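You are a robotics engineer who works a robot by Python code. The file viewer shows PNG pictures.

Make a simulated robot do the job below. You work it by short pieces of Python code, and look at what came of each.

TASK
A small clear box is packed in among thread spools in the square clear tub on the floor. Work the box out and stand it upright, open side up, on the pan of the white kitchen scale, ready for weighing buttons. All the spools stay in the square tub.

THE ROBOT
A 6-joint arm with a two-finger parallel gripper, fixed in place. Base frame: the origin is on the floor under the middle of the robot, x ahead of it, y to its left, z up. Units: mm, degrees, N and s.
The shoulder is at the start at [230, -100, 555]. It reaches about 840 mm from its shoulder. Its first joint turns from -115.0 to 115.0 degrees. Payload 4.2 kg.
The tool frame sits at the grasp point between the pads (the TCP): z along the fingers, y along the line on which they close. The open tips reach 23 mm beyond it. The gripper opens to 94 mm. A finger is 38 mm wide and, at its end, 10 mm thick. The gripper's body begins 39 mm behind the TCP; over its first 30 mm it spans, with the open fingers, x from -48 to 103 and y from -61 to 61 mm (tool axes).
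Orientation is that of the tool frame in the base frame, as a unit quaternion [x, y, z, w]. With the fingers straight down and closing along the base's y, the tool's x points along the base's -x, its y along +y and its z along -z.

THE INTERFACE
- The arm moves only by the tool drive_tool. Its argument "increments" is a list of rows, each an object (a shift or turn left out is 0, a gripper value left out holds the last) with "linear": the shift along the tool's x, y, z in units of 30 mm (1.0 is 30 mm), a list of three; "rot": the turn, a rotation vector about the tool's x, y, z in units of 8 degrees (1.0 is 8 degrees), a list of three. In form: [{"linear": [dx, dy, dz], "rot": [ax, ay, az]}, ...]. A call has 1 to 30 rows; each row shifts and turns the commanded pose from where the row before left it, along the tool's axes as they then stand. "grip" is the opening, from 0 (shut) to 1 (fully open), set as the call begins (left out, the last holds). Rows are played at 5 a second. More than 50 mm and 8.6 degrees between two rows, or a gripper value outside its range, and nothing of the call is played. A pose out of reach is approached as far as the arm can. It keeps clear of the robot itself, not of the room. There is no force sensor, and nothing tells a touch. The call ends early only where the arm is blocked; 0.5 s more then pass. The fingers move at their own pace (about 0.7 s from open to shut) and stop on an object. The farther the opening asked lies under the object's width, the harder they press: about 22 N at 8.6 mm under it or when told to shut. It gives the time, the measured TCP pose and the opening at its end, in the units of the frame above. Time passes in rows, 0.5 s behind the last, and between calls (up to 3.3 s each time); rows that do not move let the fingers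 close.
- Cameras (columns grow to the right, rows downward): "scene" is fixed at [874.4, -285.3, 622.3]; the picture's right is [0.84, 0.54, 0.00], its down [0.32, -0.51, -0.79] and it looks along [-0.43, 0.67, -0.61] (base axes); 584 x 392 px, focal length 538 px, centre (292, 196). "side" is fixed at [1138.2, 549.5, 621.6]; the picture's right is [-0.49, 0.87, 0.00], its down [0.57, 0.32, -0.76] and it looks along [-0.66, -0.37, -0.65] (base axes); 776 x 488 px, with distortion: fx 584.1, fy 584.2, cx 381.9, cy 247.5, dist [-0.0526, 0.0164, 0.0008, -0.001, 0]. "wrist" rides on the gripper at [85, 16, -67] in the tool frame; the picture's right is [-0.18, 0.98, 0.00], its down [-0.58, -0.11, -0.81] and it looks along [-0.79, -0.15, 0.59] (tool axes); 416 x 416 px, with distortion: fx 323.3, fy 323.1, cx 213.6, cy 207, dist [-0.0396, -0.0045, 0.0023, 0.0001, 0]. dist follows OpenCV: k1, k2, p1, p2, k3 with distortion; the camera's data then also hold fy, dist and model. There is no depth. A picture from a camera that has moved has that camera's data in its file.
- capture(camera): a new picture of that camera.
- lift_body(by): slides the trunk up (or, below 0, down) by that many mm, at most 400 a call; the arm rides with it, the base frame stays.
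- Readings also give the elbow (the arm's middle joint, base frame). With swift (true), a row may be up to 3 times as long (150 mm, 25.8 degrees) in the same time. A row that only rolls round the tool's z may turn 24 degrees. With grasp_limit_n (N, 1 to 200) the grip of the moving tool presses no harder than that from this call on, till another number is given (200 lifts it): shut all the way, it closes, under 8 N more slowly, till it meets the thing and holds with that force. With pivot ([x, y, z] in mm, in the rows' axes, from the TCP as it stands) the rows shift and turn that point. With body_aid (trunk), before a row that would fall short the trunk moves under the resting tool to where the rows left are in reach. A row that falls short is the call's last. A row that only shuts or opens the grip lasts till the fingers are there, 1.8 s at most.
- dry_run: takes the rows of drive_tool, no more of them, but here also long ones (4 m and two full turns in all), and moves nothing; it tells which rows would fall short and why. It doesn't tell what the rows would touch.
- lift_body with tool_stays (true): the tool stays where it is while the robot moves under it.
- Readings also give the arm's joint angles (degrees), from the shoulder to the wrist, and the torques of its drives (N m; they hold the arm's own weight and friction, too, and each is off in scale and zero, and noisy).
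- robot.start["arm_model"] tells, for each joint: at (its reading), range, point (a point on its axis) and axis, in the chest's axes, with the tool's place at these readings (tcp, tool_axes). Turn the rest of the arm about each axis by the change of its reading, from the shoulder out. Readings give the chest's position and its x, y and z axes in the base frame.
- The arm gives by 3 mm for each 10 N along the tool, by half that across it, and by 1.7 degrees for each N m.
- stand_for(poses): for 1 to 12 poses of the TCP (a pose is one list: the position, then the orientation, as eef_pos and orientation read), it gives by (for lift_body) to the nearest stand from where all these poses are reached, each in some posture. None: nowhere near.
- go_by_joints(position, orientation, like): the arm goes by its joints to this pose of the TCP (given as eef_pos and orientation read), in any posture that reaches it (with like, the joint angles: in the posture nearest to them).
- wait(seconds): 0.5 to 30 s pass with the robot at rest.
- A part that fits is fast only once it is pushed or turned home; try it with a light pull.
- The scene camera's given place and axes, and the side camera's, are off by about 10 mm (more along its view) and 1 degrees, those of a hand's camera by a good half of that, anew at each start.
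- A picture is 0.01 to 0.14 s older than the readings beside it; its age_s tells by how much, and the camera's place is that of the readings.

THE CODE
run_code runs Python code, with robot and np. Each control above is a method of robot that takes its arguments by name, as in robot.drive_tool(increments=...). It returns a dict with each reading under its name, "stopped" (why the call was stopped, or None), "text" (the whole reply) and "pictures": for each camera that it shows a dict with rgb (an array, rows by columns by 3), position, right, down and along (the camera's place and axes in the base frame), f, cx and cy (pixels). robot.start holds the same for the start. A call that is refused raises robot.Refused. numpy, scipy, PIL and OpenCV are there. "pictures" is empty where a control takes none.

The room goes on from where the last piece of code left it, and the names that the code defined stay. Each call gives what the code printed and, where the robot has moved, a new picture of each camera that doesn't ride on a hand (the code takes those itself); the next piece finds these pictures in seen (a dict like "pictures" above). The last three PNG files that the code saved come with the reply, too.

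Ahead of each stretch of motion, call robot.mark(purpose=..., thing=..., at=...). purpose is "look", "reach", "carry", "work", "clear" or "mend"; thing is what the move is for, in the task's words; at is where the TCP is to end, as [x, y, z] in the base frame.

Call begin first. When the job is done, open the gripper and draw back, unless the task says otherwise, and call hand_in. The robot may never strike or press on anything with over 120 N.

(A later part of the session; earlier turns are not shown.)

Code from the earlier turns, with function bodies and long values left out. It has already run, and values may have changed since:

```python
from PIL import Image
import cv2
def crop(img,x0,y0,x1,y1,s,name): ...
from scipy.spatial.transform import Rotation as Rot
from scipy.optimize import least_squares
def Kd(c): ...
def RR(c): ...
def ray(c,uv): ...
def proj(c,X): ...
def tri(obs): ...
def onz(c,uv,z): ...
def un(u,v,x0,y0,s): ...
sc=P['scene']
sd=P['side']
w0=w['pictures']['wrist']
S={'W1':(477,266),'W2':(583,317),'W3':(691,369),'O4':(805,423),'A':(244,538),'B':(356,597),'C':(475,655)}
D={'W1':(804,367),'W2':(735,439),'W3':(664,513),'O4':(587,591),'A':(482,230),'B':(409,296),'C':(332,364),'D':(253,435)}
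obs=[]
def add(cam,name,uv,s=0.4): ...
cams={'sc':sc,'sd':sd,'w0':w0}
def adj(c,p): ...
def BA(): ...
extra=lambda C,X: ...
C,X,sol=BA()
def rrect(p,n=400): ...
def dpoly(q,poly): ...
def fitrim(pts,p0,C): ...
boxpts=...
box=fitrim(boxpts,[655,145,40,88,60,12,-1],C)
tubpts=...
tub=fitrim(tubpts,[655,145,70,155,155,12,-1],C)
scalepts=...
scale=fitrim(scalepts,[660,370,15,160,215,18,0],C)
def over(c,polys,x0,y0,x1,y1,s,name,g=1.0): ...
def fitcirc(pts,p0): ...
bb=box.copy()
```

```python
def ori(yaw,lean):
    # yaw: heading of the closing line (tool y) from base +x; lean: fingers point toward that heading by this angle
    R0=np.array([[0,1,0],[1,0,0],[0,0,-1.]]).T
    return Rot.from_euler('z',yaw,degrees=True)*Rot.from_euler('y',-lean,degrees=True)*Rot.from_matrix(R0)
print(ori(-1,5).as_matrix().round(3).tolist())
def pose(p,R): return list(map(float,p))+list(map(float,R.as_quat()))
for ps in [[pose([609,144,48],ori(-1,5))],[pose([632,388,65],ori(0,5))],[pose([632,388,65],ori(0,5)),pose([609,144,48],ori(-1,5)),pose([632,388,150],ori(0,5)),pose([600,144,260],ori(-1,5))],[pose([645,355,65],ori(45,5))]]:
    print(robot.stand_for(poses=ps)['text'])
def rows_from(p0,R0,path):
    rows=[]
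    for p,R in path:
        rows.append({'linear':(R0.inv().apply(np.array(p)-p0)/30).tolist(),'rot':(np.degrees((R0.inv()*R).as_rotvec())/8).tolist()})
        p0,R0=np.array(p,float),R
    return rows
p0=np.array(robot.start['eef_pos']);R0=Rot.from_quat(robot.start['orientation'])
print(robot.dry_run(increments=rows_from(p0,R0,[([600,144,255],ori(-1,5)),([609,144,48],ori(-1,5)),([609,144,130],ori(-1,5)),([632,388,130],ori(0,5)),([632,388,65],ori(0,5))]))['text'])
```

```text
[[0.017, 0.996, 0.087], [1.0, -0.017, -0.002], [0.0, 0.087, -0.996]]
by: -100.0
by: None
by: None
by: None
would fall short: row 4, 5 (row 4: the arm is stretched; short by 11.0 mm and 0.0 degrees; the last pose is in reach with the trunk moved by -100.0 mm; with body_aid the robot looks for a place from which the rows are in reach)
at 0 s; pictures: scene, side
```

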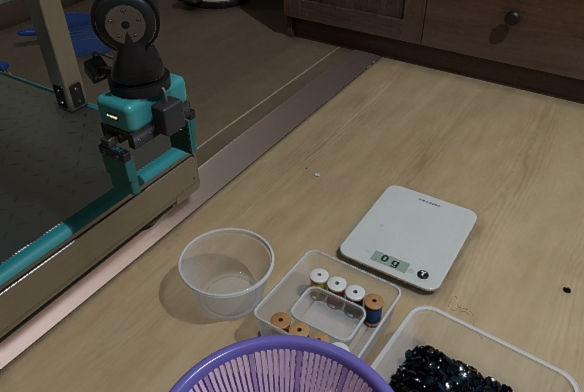

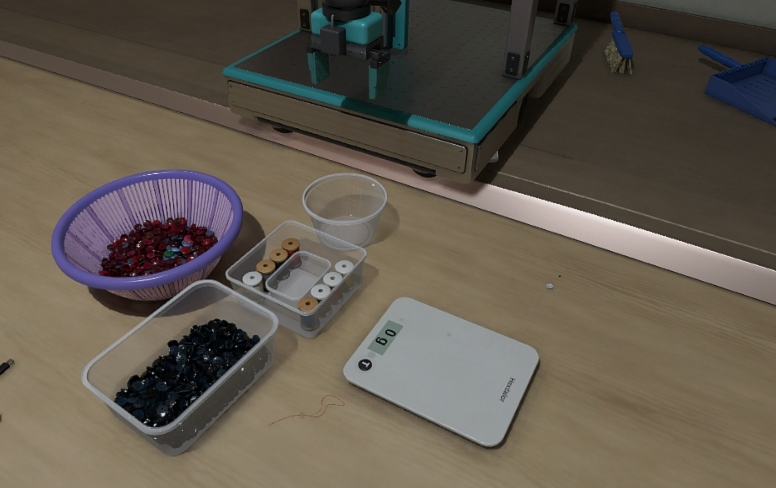

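```python
for d in [100,120,140]:
  for tgt in [(632,388),(640,400),(650,415)]:
    o=np.array([0,0,d])
    r=robot.dry_run(increments=rows_from(p0,R0,[([600,144,255],ori(-1,5)),(o+[609,144,48],ori(-1,5)),(o+[609,144,130],ori(-1,5)),(o+[*tgt,130],ori(0,5)),(o+[*tgt,62],ori(0,5))]))
    print(d,tgt,r['text'][:160])
am=robot.start['arm_model']
def fk(q):
    T=np.eye(4)
    for i in range(7):
        a=np.array(am['axis'][i]);
        if np.linalg.norm(a)==0: continue
        R=Rot.from_rotvec(a/np.linalg.norm(a)*np.radians(q[i]-am['at'][i])).as_matrix();p=np.array(am['point'][i])
        M=np.eye(4);M[:3,:3]=R;M[:3,3]=p-R@p;T=T@M
    return T[:3,:3]@np.array(am['tcp'])+T[:3,3],T[:3,:3]@np.array(am['tool_axes']).T
CA=np.array(robot.start['chest axes']).T;CP=np.array(robot.start['chest position'])
def ik(p,R,d):
    def res(q):
        t,M=fk(q);t=CP-[0,0,d]+CA@t;M=CA@M
        return np.r_[t-p,5*np.degrees((Rot.from_matrix(M).inv()*R).as_rotvec()),q[2]]
    s=least_squares(res,[-40,80,0,80,0,10,130.]);return s.x,round(s.cost,2)
for p,R in [([609,144,48],ori(-1,5)),([632,388,62],ori(0,5)),([632,388,130],ori(0,5)),([645,355,62],ori(45,5))]: print(p,ik(np.array(p),R,140))
```

```text
100 (632, 388) every row is in reach
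100 (640, 400) would fall short: row 5 (row 5: the arm is stretched; short by 33.0 mm and 0.0 degrees; the last pose is in reach with the trunk moved by -50.0 mm; with body_ai
100 (650, 415) would fall short: row 4, 5 (row 4: the arm is stretched; short by 9.0 mm and 0.0 degrees; the last pose is in reach with the trunk moved by -150.0 mm; with body
120 (632, 388) every row is in reach
120 (640, 400) would fall short: row 5 (row 5: the arm is stretched; short by 12.0 mm and 0.0 degrees; the last pose is in reach with the trunk moved by -50.0 mm; with body_ai
120 (650, 415) would fall short: row 4, 5 (row 4: the arm is stretched; short by 4.0 mm and 0.0 degrees; the last pose is in reach with the trunk moved by -100.0 mm; with body
140 (632, 388) every row is in reach
140 (640, 400) every row is in reach
140 (650, 415) would fall short: row 5 (row 5: the arm is stretched; short by 58.0 mm and 0.0 degrees; the last pose is in reach with the trunk moved by -100.0 mm; with body_a
[609, 144, 48] (array([-34.4,  66.7,  -0. , 101. ,   2.9,   8.3, 124.9]), np.float64(0.0))
[632, 388, 62] (array([-52.4,  87.6,  -0. ,  38.7,   6.2,  50.4, 137.5]), np.float64(0.0))
[632, 388, 130] (array([-52.4,  77.1,  -0. ,  48.5,   6.3,  51.2, 137.4]), np.float64(0.0))
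[645, 355, 62] (array([-47.8,  82. ,   0. ,  52. ,   0.3,  41.1,  92.5]), np.float64(0.0))
at 0 s; pictures: scene, side
```

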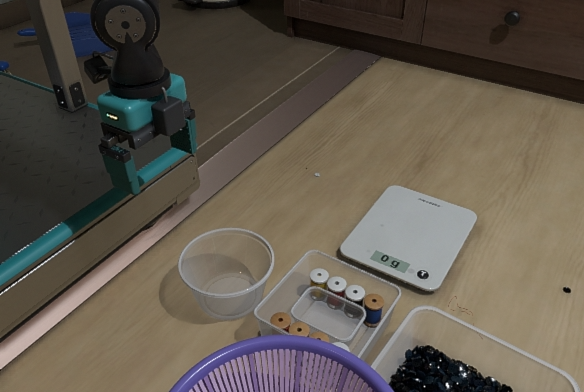

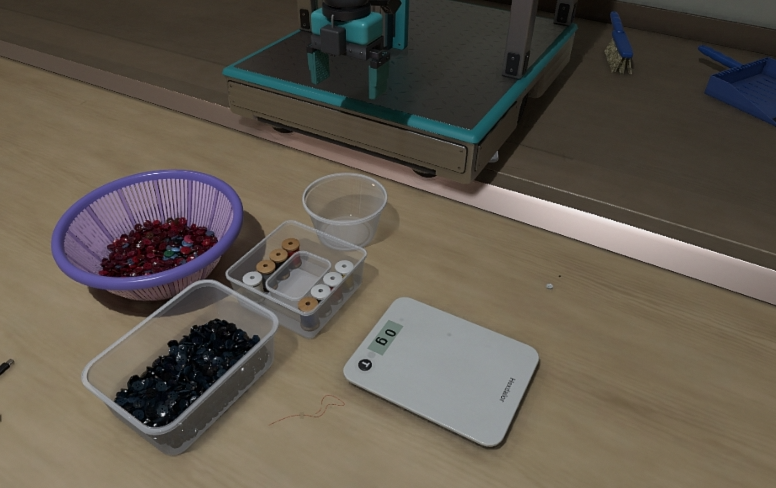

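```python
def ease(n,a=0.25):
    t=(np.arange(n)+.5)/n
    v=np.minimum(1,np.minimum(t,1-t)/a); return np.cumsum(v)/v.sum()
def line(p0,R0,p1,R1,n,a=0.25):
    rv=(R0.inv()*R1).as_rotvec();p0=np.array(p0,float);p1=np.array(p1,float)
    return [(p0+s*(p1-p0),R0*Rot.from_rotvec(s*rv)) for s in ease(n,a)]
def state(r): return np.array(r['eef_pos']),Rot.from_quat(r['orientation'])
Rg=ori(-1,5)
path=line(p0,R0,[604,144,252],Rg,15)
robot.mark(purpose='reach',thing='small clear box',at=[604,144,112])
r=robot.drive_tool(increments=rows_from(p0,R0,path),grip=13/94)
print(r['text'])
w1=robot.capture(camera='wrist')['pictures']['wrist']
p1,R1=state(r)
if r['stopped'] is None and np.linalg.norm(p1-[604,144,252])<5:
    r=robot.lift_body(by=-140)
    print(r['text'])
w2=robot.capture(camera='wrist')['pictures']['wrist']
def cw(c): return adj(c,sol.x[12:18])
over(cw(w1),[],0,0,416,416,2,'a.png')
over(cw(w2),[(rrect(box),(255,0,0)),(rrect(bb),(0,255,0)),(rrect(tub),(0,0,255))],0,0,416,416,2.5,'b.png')
```

```text
t: 4.2
eef_pos: [605.6, 146.1, 251.2]
orientation: [0.712, 0.701, 0.031, 0.031]
gripper_width: 13.3
joint angles: [-34.6, 58.2, 0.0, 105.5, 2.7, 12.5, 124.7]
joint torques: [0.2, -20.36, -0.29, -4.14, 0.1, 0.04, -0.06]
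elbow: [489.1, 78.3, 706.4]
joints allow a turn about the tool's z of: [40.0, -290.0]
trunk travel left (down, up): [-150.0, 840.0]
chest position: [225.8, 0.1, 558.3]
chest axes: [[1.0, 0.0, 0.0077], [0.0, 1.0, 0.0], [-0.0077, 0.0, 1.0]]
t: 6.4
eef_pos: [605.5, 145.5, 111.5]
orientation: [0.712, 0.701, 0.031, 0.031]
gripper_width: 13.3
joint angles: [-34.6, 58.1, 0.0, 105.7, 2.7, 12.5, 124.7]
joint torques: [0.46, -19.52, -0.19, -4.02, 0.08, -0.15, -0.08]
elbow: [488.7, 81.4, 572.1]
trunk travel left (down, up): [-10.0, 980.0]
chest position: [227.1, 0.3, 419.4]
chest axes: [[1.0, 0.0, 0.0077], [0.0, 1.0, 0.0], [-0.0077, 0.0, 1.0]]
at 6 s; pictures: scene, side, a.png, b.png
```

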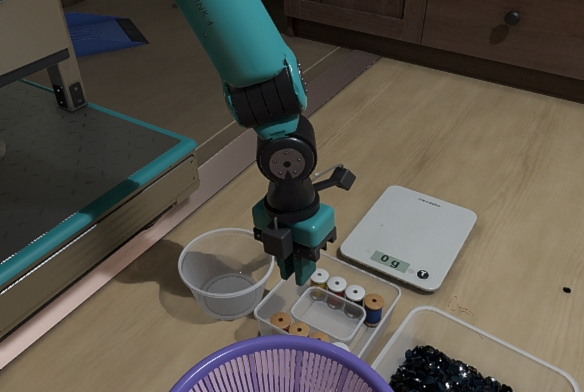

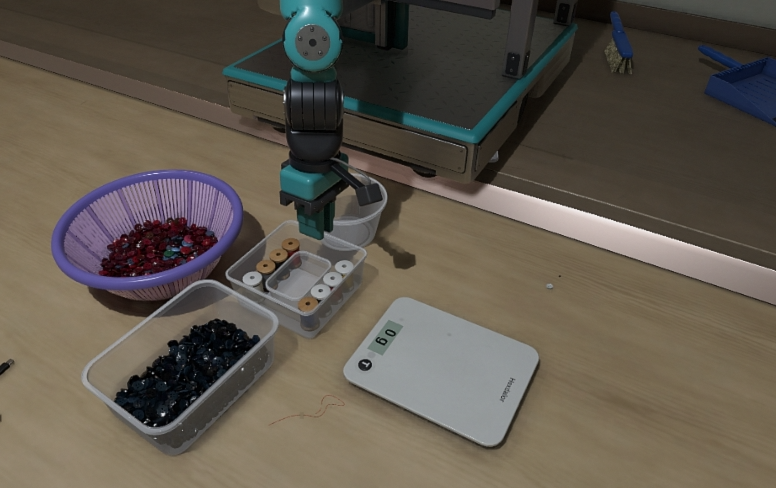

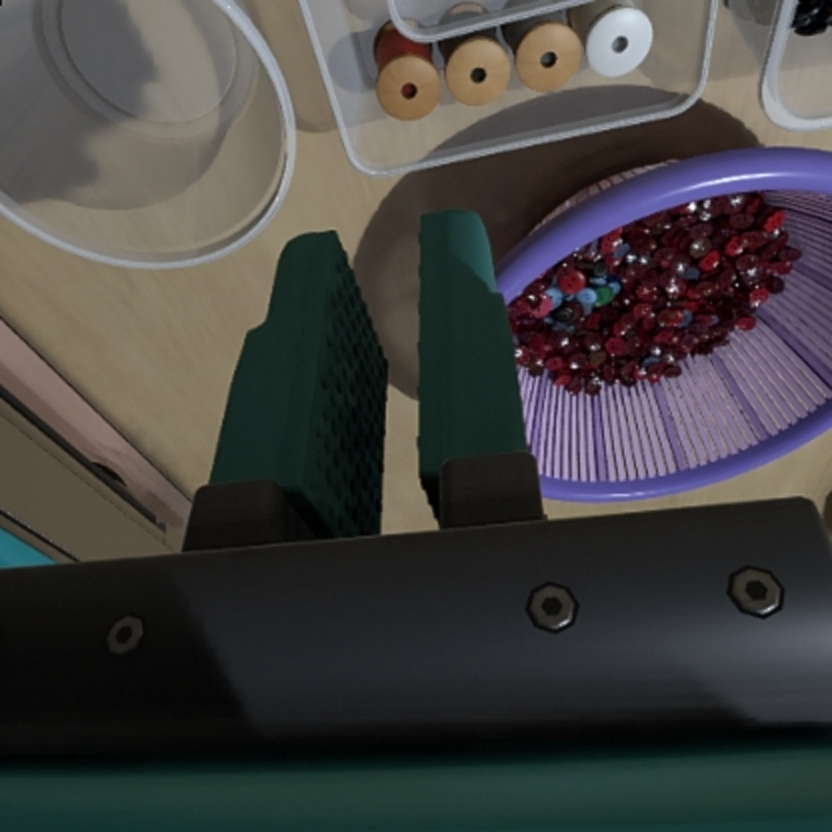

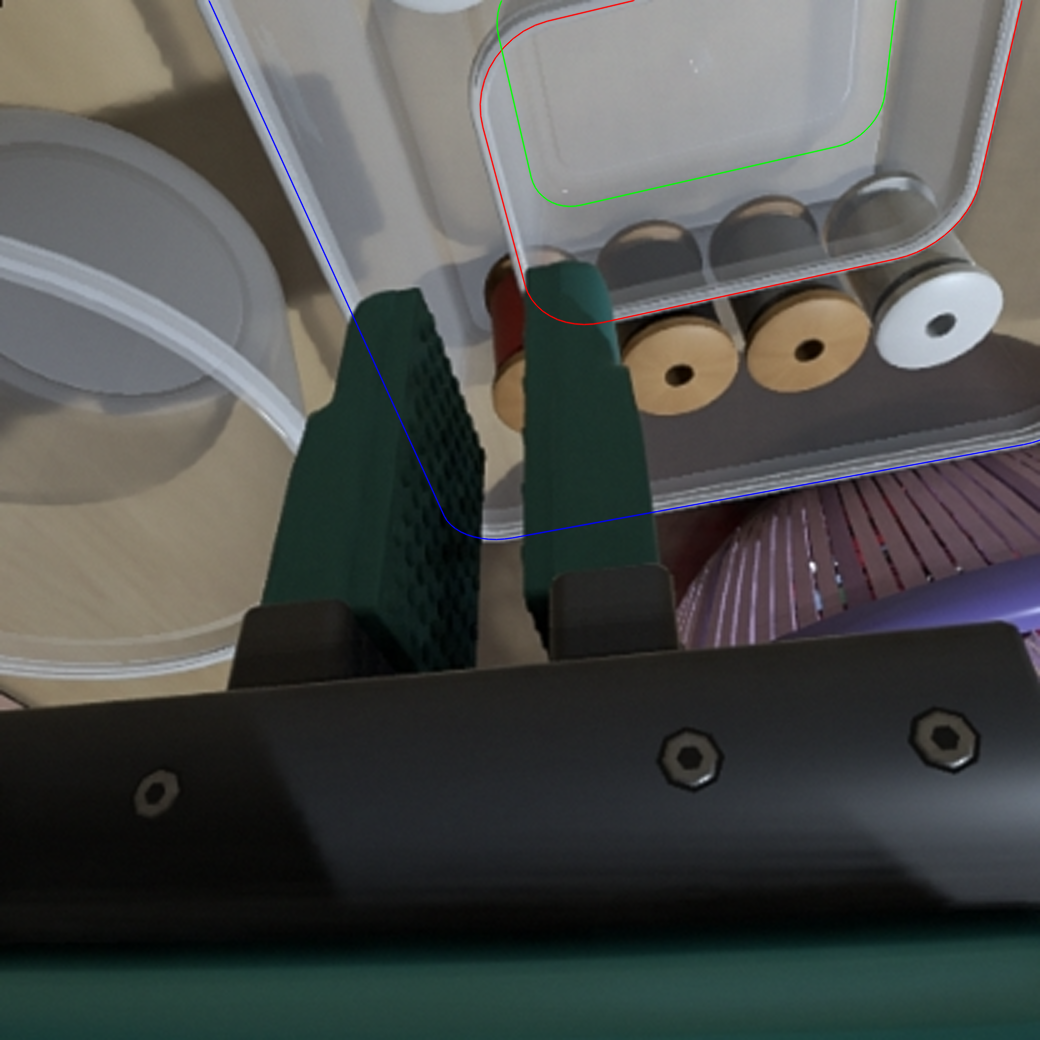

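```python
cams['w1']=w1;cams['w2']=w2
for k,v in {'A':(409,91),'B':(478,75),'C':(548,59),'D':(619,44)}.items(): add('w1',k,un(*v,0,0,2),.5)
for k,v in {'B':(679,375),'C':(809,349),'D':(940,324)}.items(): add('w2',k,un(*v,0,0,2.5),.6)
C,X,sol=BA()
for k in ['A','B','C','D','W1','W2','W3','O4','T','s1']: print(k,X[k])
boxpts['w2']=[un(*q,0,0,2.5) for q in [(476,90),(492,170),(515,265),(505,35),(560,12),(650,306),(780,275),(900,248),(965,200),(988,110),(1010,20)]]
box=fitrim(boxpts,box,C)
tubpts['w2']=[un(*q,0,0,2.5) for q in [(207,10),(270,145),(345,305),(500,532),(700,497),(900,460),(1020,436)]]
tub=fitrim(tubpts,tub,C)
scale=fitrim(scalepts,scale,C)
p2,R2=state(r)
def finger(p,R,g,sg):
    L=[(19,g/2,-24),(19,g/2,23),(19,g/2+10,23),(19,g/2+10,3),(19,g/2+13,3),(19,g/2+13,-24)]
    L+= [(-19,b,c) for a,b,c in L[::-1]]+[L[0]]
    return p+R.apply(np.array(L)*[1,sg,1])
F=[(finger(p2,R2,13.3,s),(255,255,0)) for s in (1,-1)]
over(C['w2'],[(rrect(box),(255,0,0)),(rrect(tub),(0,0,255))]+F,60,0,416,280,3.2,'a.png',1.2)
over(C['w2'],[],140,0,300,140,7,'b.png',1.3)
sd2=dict(C['sd']);sd2['rgb']=seen['side']['rgb']
over(sd2,[(rrect(box),(255,0,0))]+F,250,160,390,320,6,'c.png',1.4)
```

```text
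cost 7.425650314793193 [[ 0.2  3.  -6.3  0.6  0.2 -0.3]
 [ 2.6  0.5 -6.6 -0.2 -0.   0.6]
 [ 3.6  1.   0.  -0.1 -0.1 -0.3]]
A [610.4  95.4  46.9]
B [640.3  94.9  46.7]
C [670.2  94.7  46.9]
D [699.9  94.   46.7]
W1 [612.9 195.4  46.8]
W2 [642.8 194.6  46.6]
W3 [672.3 193.9  46.5]
O4 [702.1 193.2  46.5]
T [734.4 303.4  17.9]
s1 [632.1 376.5  17.7]
[656.5 144.2  41.6  92.2  62.6  14.3   0.6] rms 0.4464668524154694
[656.6 144.6  63.3 151.4 149.9  14.9  -0.8] rms 0.5174559978745078
[679.7 389.5  17.2 168.8 216.7  16.2   0.5] rms 0.2768879672783771
at 6 s; pictures: a.png, b.png, c.png
```

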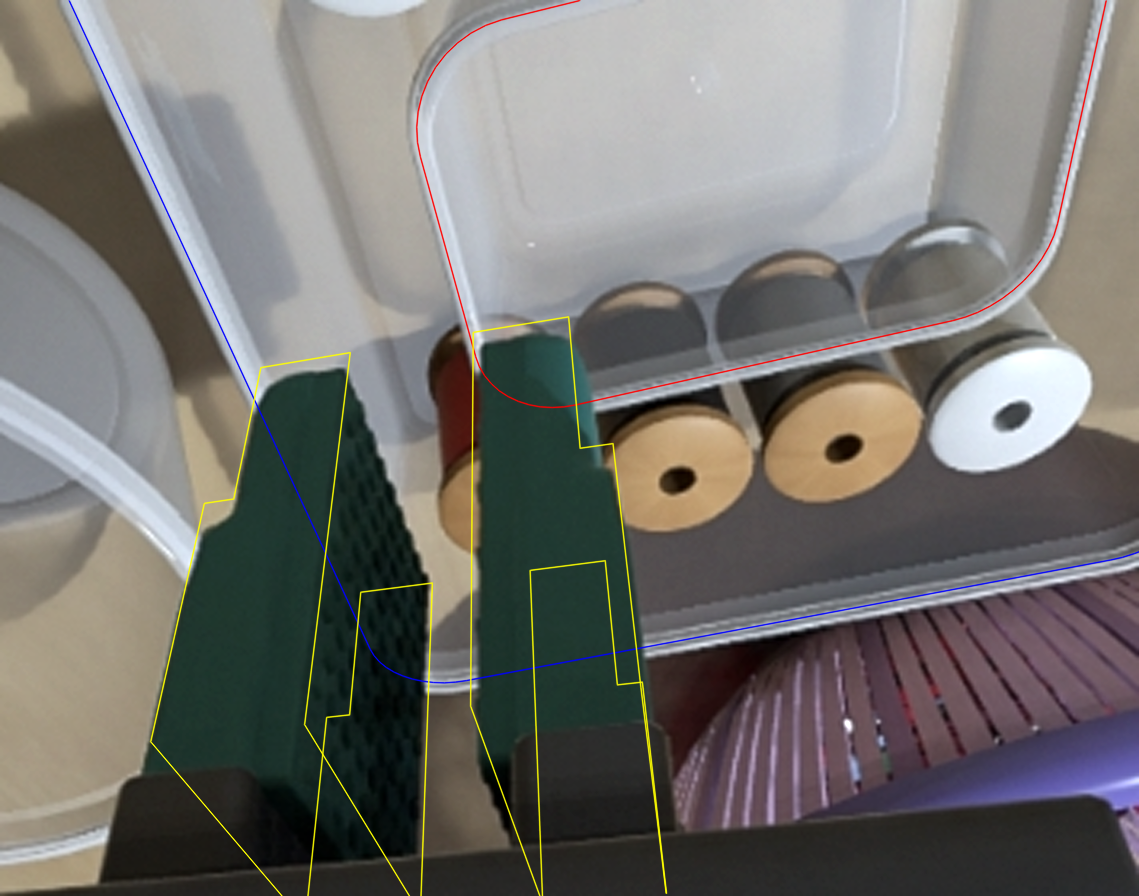

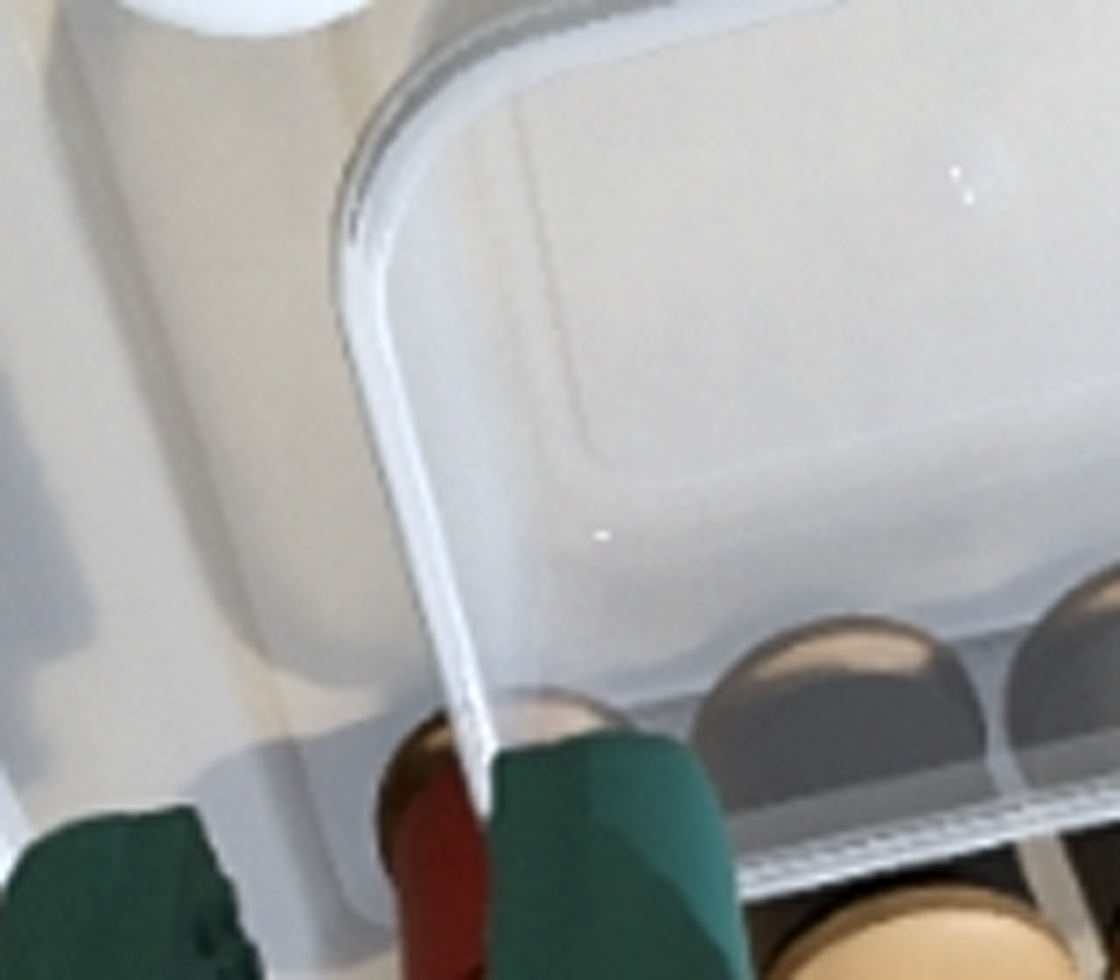

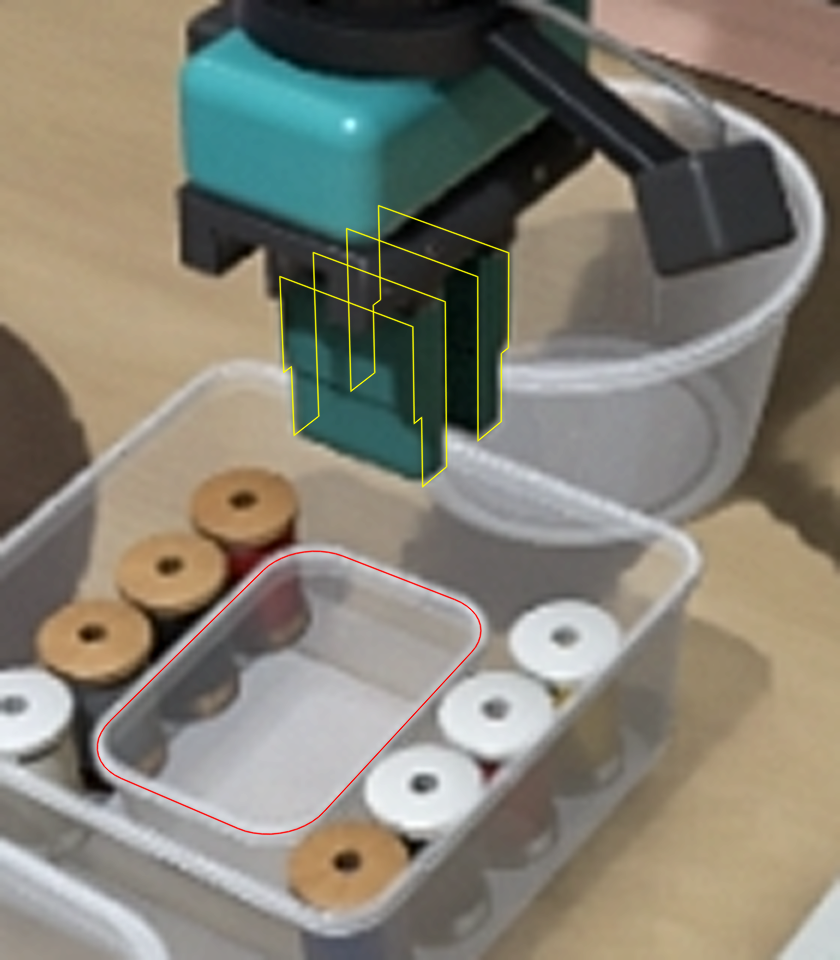

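```python
print([onz(C['w2'],un(*q,140,0,7),4) for q in [(470,150),(500,330),(530,500)]])
Rg=ori(0.5,5)
pg=np.array([610.2,143.8,48.5])
robot.mark(purpose='reach',thing='small clear box',at=pg.tolist())
r=robot.drive_tool(increments=rows_from(p2,R2,line(p2,R2,pg,Rg,8,.35)))
print(r['text'])
p3,R3=state(r)
w3=robot.capture(camera='wrist')['pictures']['wrist']
F=[(finger(p3,R3,13.3,s),(255,255,0)) for s in (1,-1)]
over(cw(w3),[(rrect(box),(255,0,0))],0,0,416,416,2.5,'a.png',1.3)
def fixed(n):
    c=dict(C[{'side':'sd','scene':'sc'}[n]]);c['rgb']=robot.capture(camera=n)['pictures'][n]['rgb'];return c
over(fixed('side'),[],230,180,400,340,6,'b.png',1.4)
```

```text
[array([619. , 154.7,   4. ]), array([618.4, 140.7,   4. ]), array([617.9, 125.8,   4. ])]
t: 8.4
eef_pos: [611.4, 143.3, 50.0]
orientation: [0.704, 0.709, 0.031, 0.032]
gripper_width: 13.3
joint angles: [-34.0, 67.9, 0.0, 99.7, 2.6, 8.5, 123.1]
joint torques: [0.5, -20.76, -0.53, -3.49, 0.09, 0.01, -0.09]
elbow: [508.6, 84.7, 511.6]
joints allow a turn about the tool's z of: [40.0, -290.0]
trunk travel left (down, up): [-10.0, 980.0]
chest position: [227.1, 0.3, 419.4]
chest axes: [[1.0, 0.0, 0.0077], [0.0, 1.0, 0.0], [-0.0077, 0.0, 1.0]]
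at 8 s; pictures: scene, side, a.png, b.png
```

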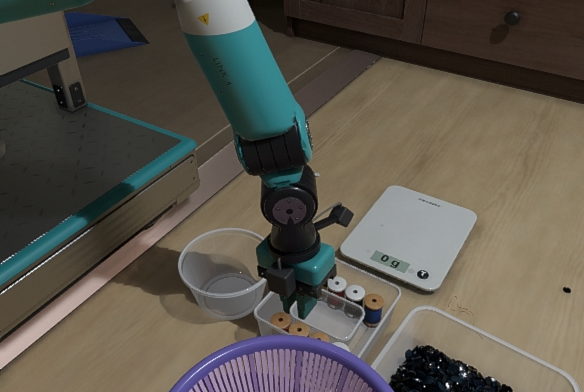

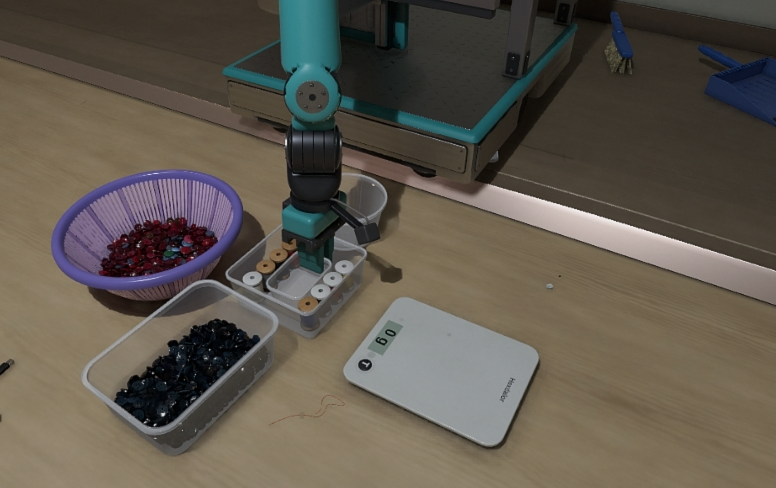

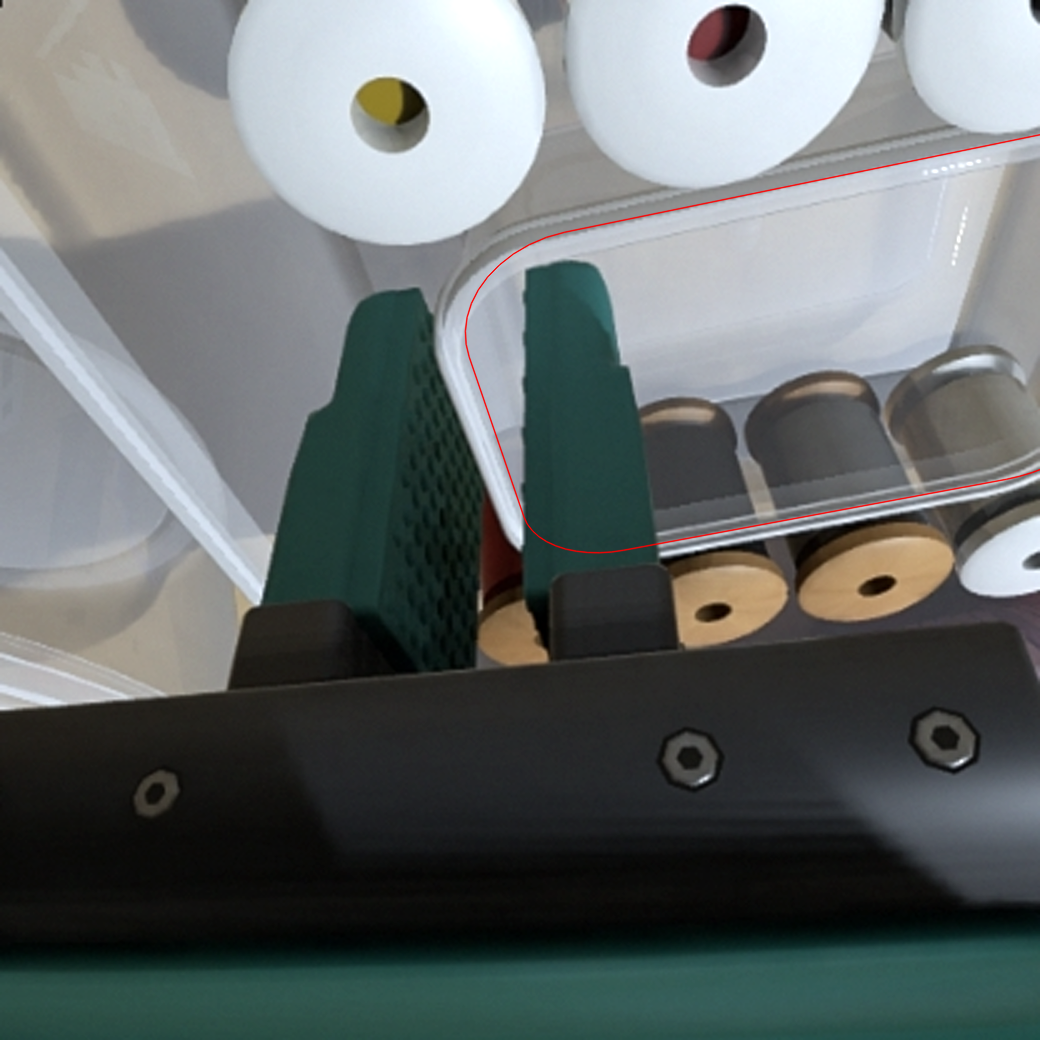

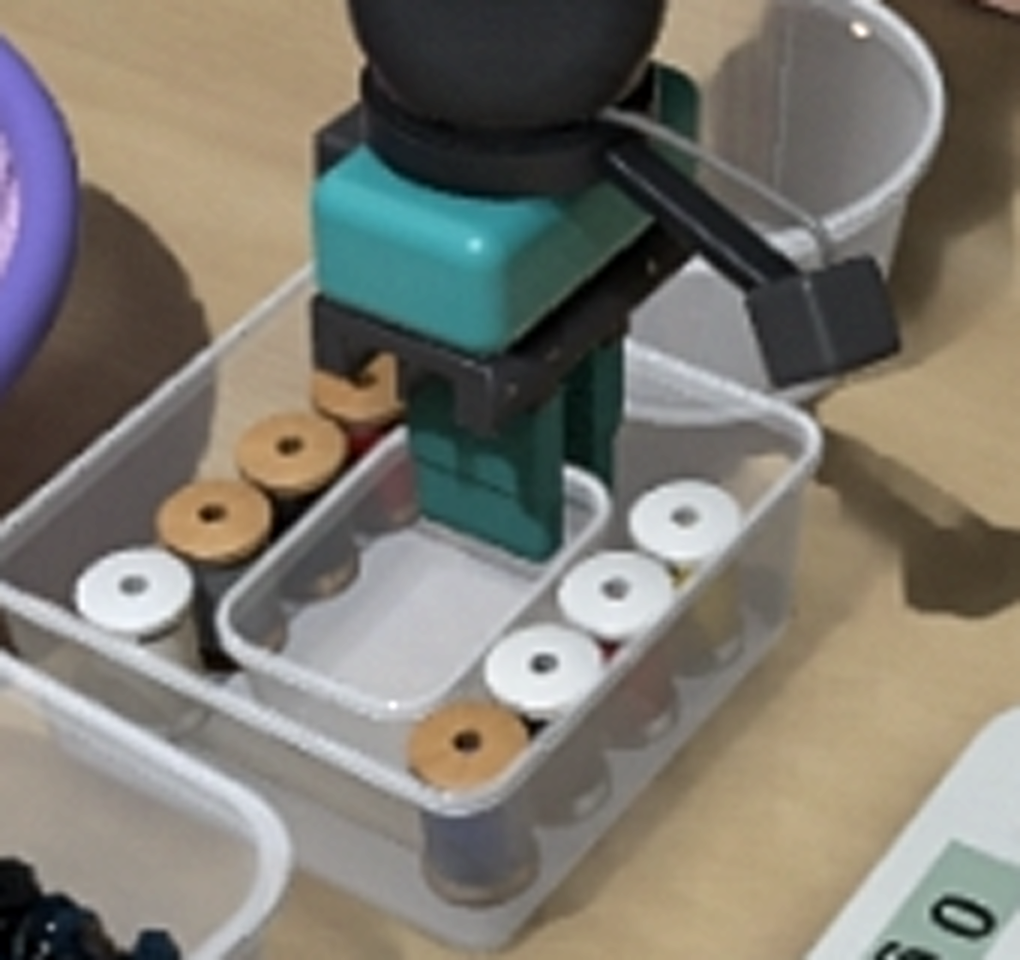

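```python
robot.mark(purpose='reach',thing='small clear box',at=p3.tolist())
r=robot.drive_tool(increments=[{'linear':[0,0,0],'rot':[0,0,0]}],grip=0)
print(r['text'])
p4,R4=state(r)
w4=robot.capture(camera='wrist')['pictures']['wrist']
over(cw(w4),[(rrect(box),(255,0,0))],0,0,416,416,2.5,'a.png',1.2)
over(fixed('side'),[(rrect(box),(255,0,0))],230,180,400,340,6,'b.png',1.4)
over(fixed('scene'),[(rrect(box),(255,0,0))],245,240,410,370,6,'c.png',1.4)
```

```text
t: 8.9
eef_pos: [611.0, 142.1, 50.8]
orientation: [0.705, 0.708, 0.034, 0.036]
gripper_width: 8.9
joint angles: [-34.2, 67.7, 0.0, 100.1, 3.0, 7.9, 123.3]
joint torques: [-0.35, -19.09, -0.45, -2.87, -0.28, 0.01, -0.13]
elbow: [508.3, 87.5, 517.5]
joints allow a turn about the tool's z of: [40.0, -290.0]
trunk travel left (down, up): [-10.0, 980.0]
chest position: [227.1, 0.3, 419.5]
chest axes: [[1.0, -0.0001, 0.0078], [0.0001, 1.0, 0.0], [-0.0078, 0.0, 1.0]]
at 9 s; pictures: scene, side, a.png, b.png, c.png
```

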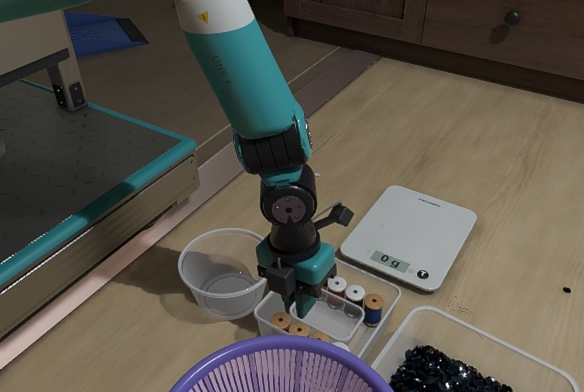

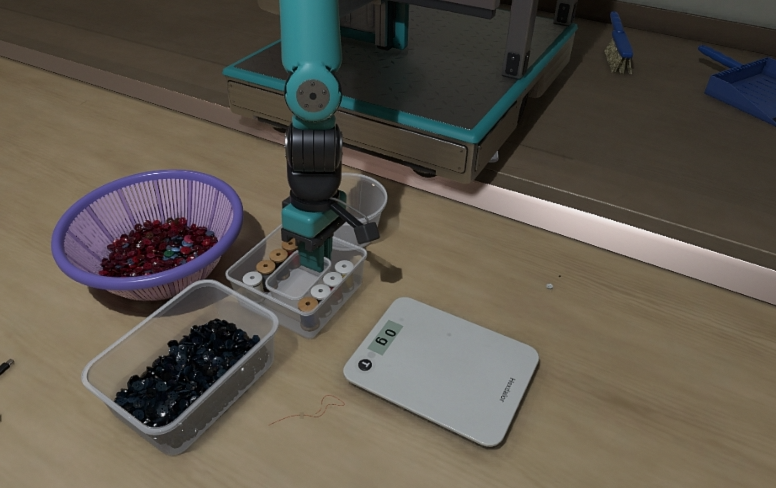

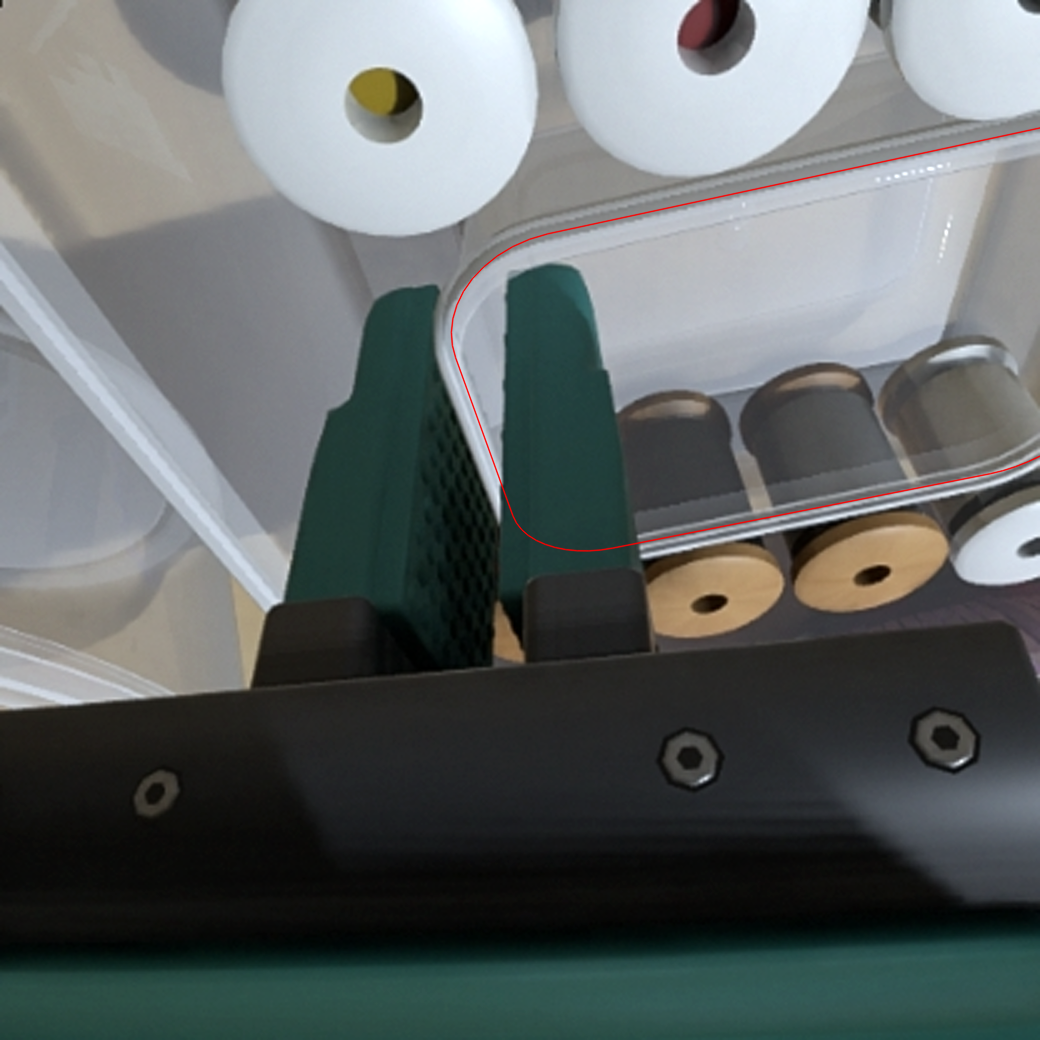

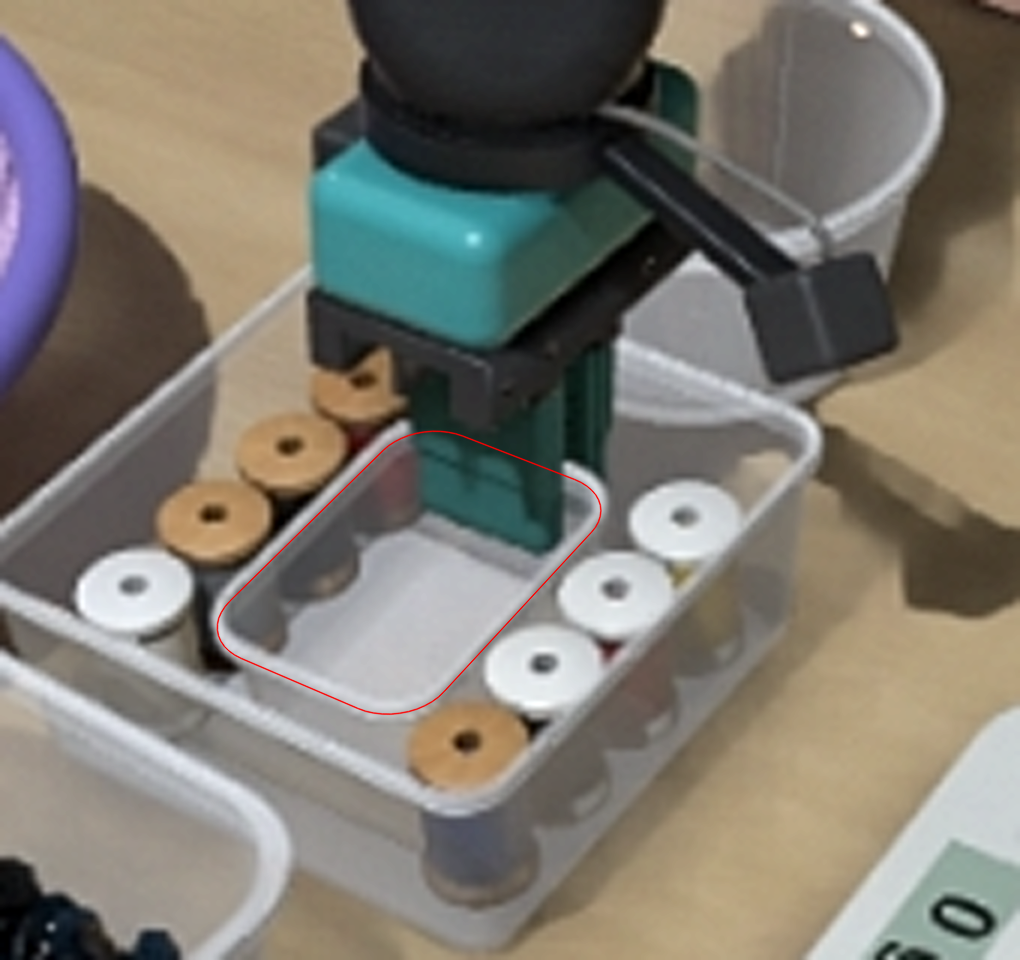

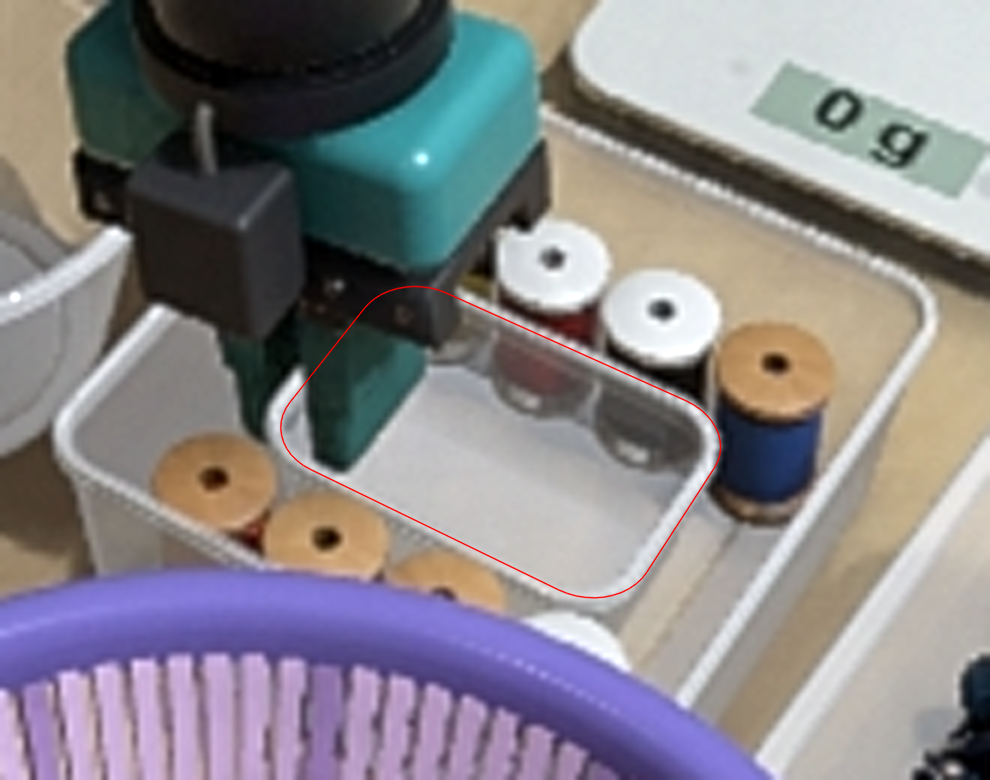

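```python
pl=np.array([611,143.3,140.])
robot.mark(purpose='carry',thing='small clear box',at=pl.tolist())
v=np.array([1.5,3,4.5,6.5,9,12,14,14,12,8,4.]);s=np.cumsum(v)/v.sum()
path=[(p4+si*(pl-p4),R4) for si in s]
r=robot.drive_tool(increments=rows_from(p4,R4,path))
print(r['text'])
p5,R5=state(r)
w5=robot.capture(camera='wrist')['pictures']['wrist']
over(cw(w5),[],0,0,416,416,2.5,'a.png',1.2)
sd5=fixed('side');sc5=fixed('scene')
over(sd5,[],230,170,400,340,6,'b.png',1.4)
over(sc5,[],245,200,410,370,6,'c.png',1.4)
```

```text
t: 11.4
eef_pos: [609.1, 145.1, 135.4]
orientation: [0.703, 0.71, 0.032, 0.032]
gripper_width: 6.1
joint angles: [-34.2, 54.8, 0.0, 106.5, 2.7, 14.8, 122.9]
joint torques: [0.55, -19.2, -0.36, -3.96, 0.08, 0.02, -0.13]
elbow: [480.3, 70.2, 585.9]
joints allow a turn about the tool's z of: [50.0, -290.0]
trunk travel left (down, up): [-10.0, 980.0]
chest position: [227.1, 0.3, 419.4]
chest axes: [[1.0, 0.0, 0.0077], [0.0, 1.0, 0.0], [-0.0077, 0.0, 1.0]]
at 11 s; pictures: scene, side, a.png, b.png, c.png
```

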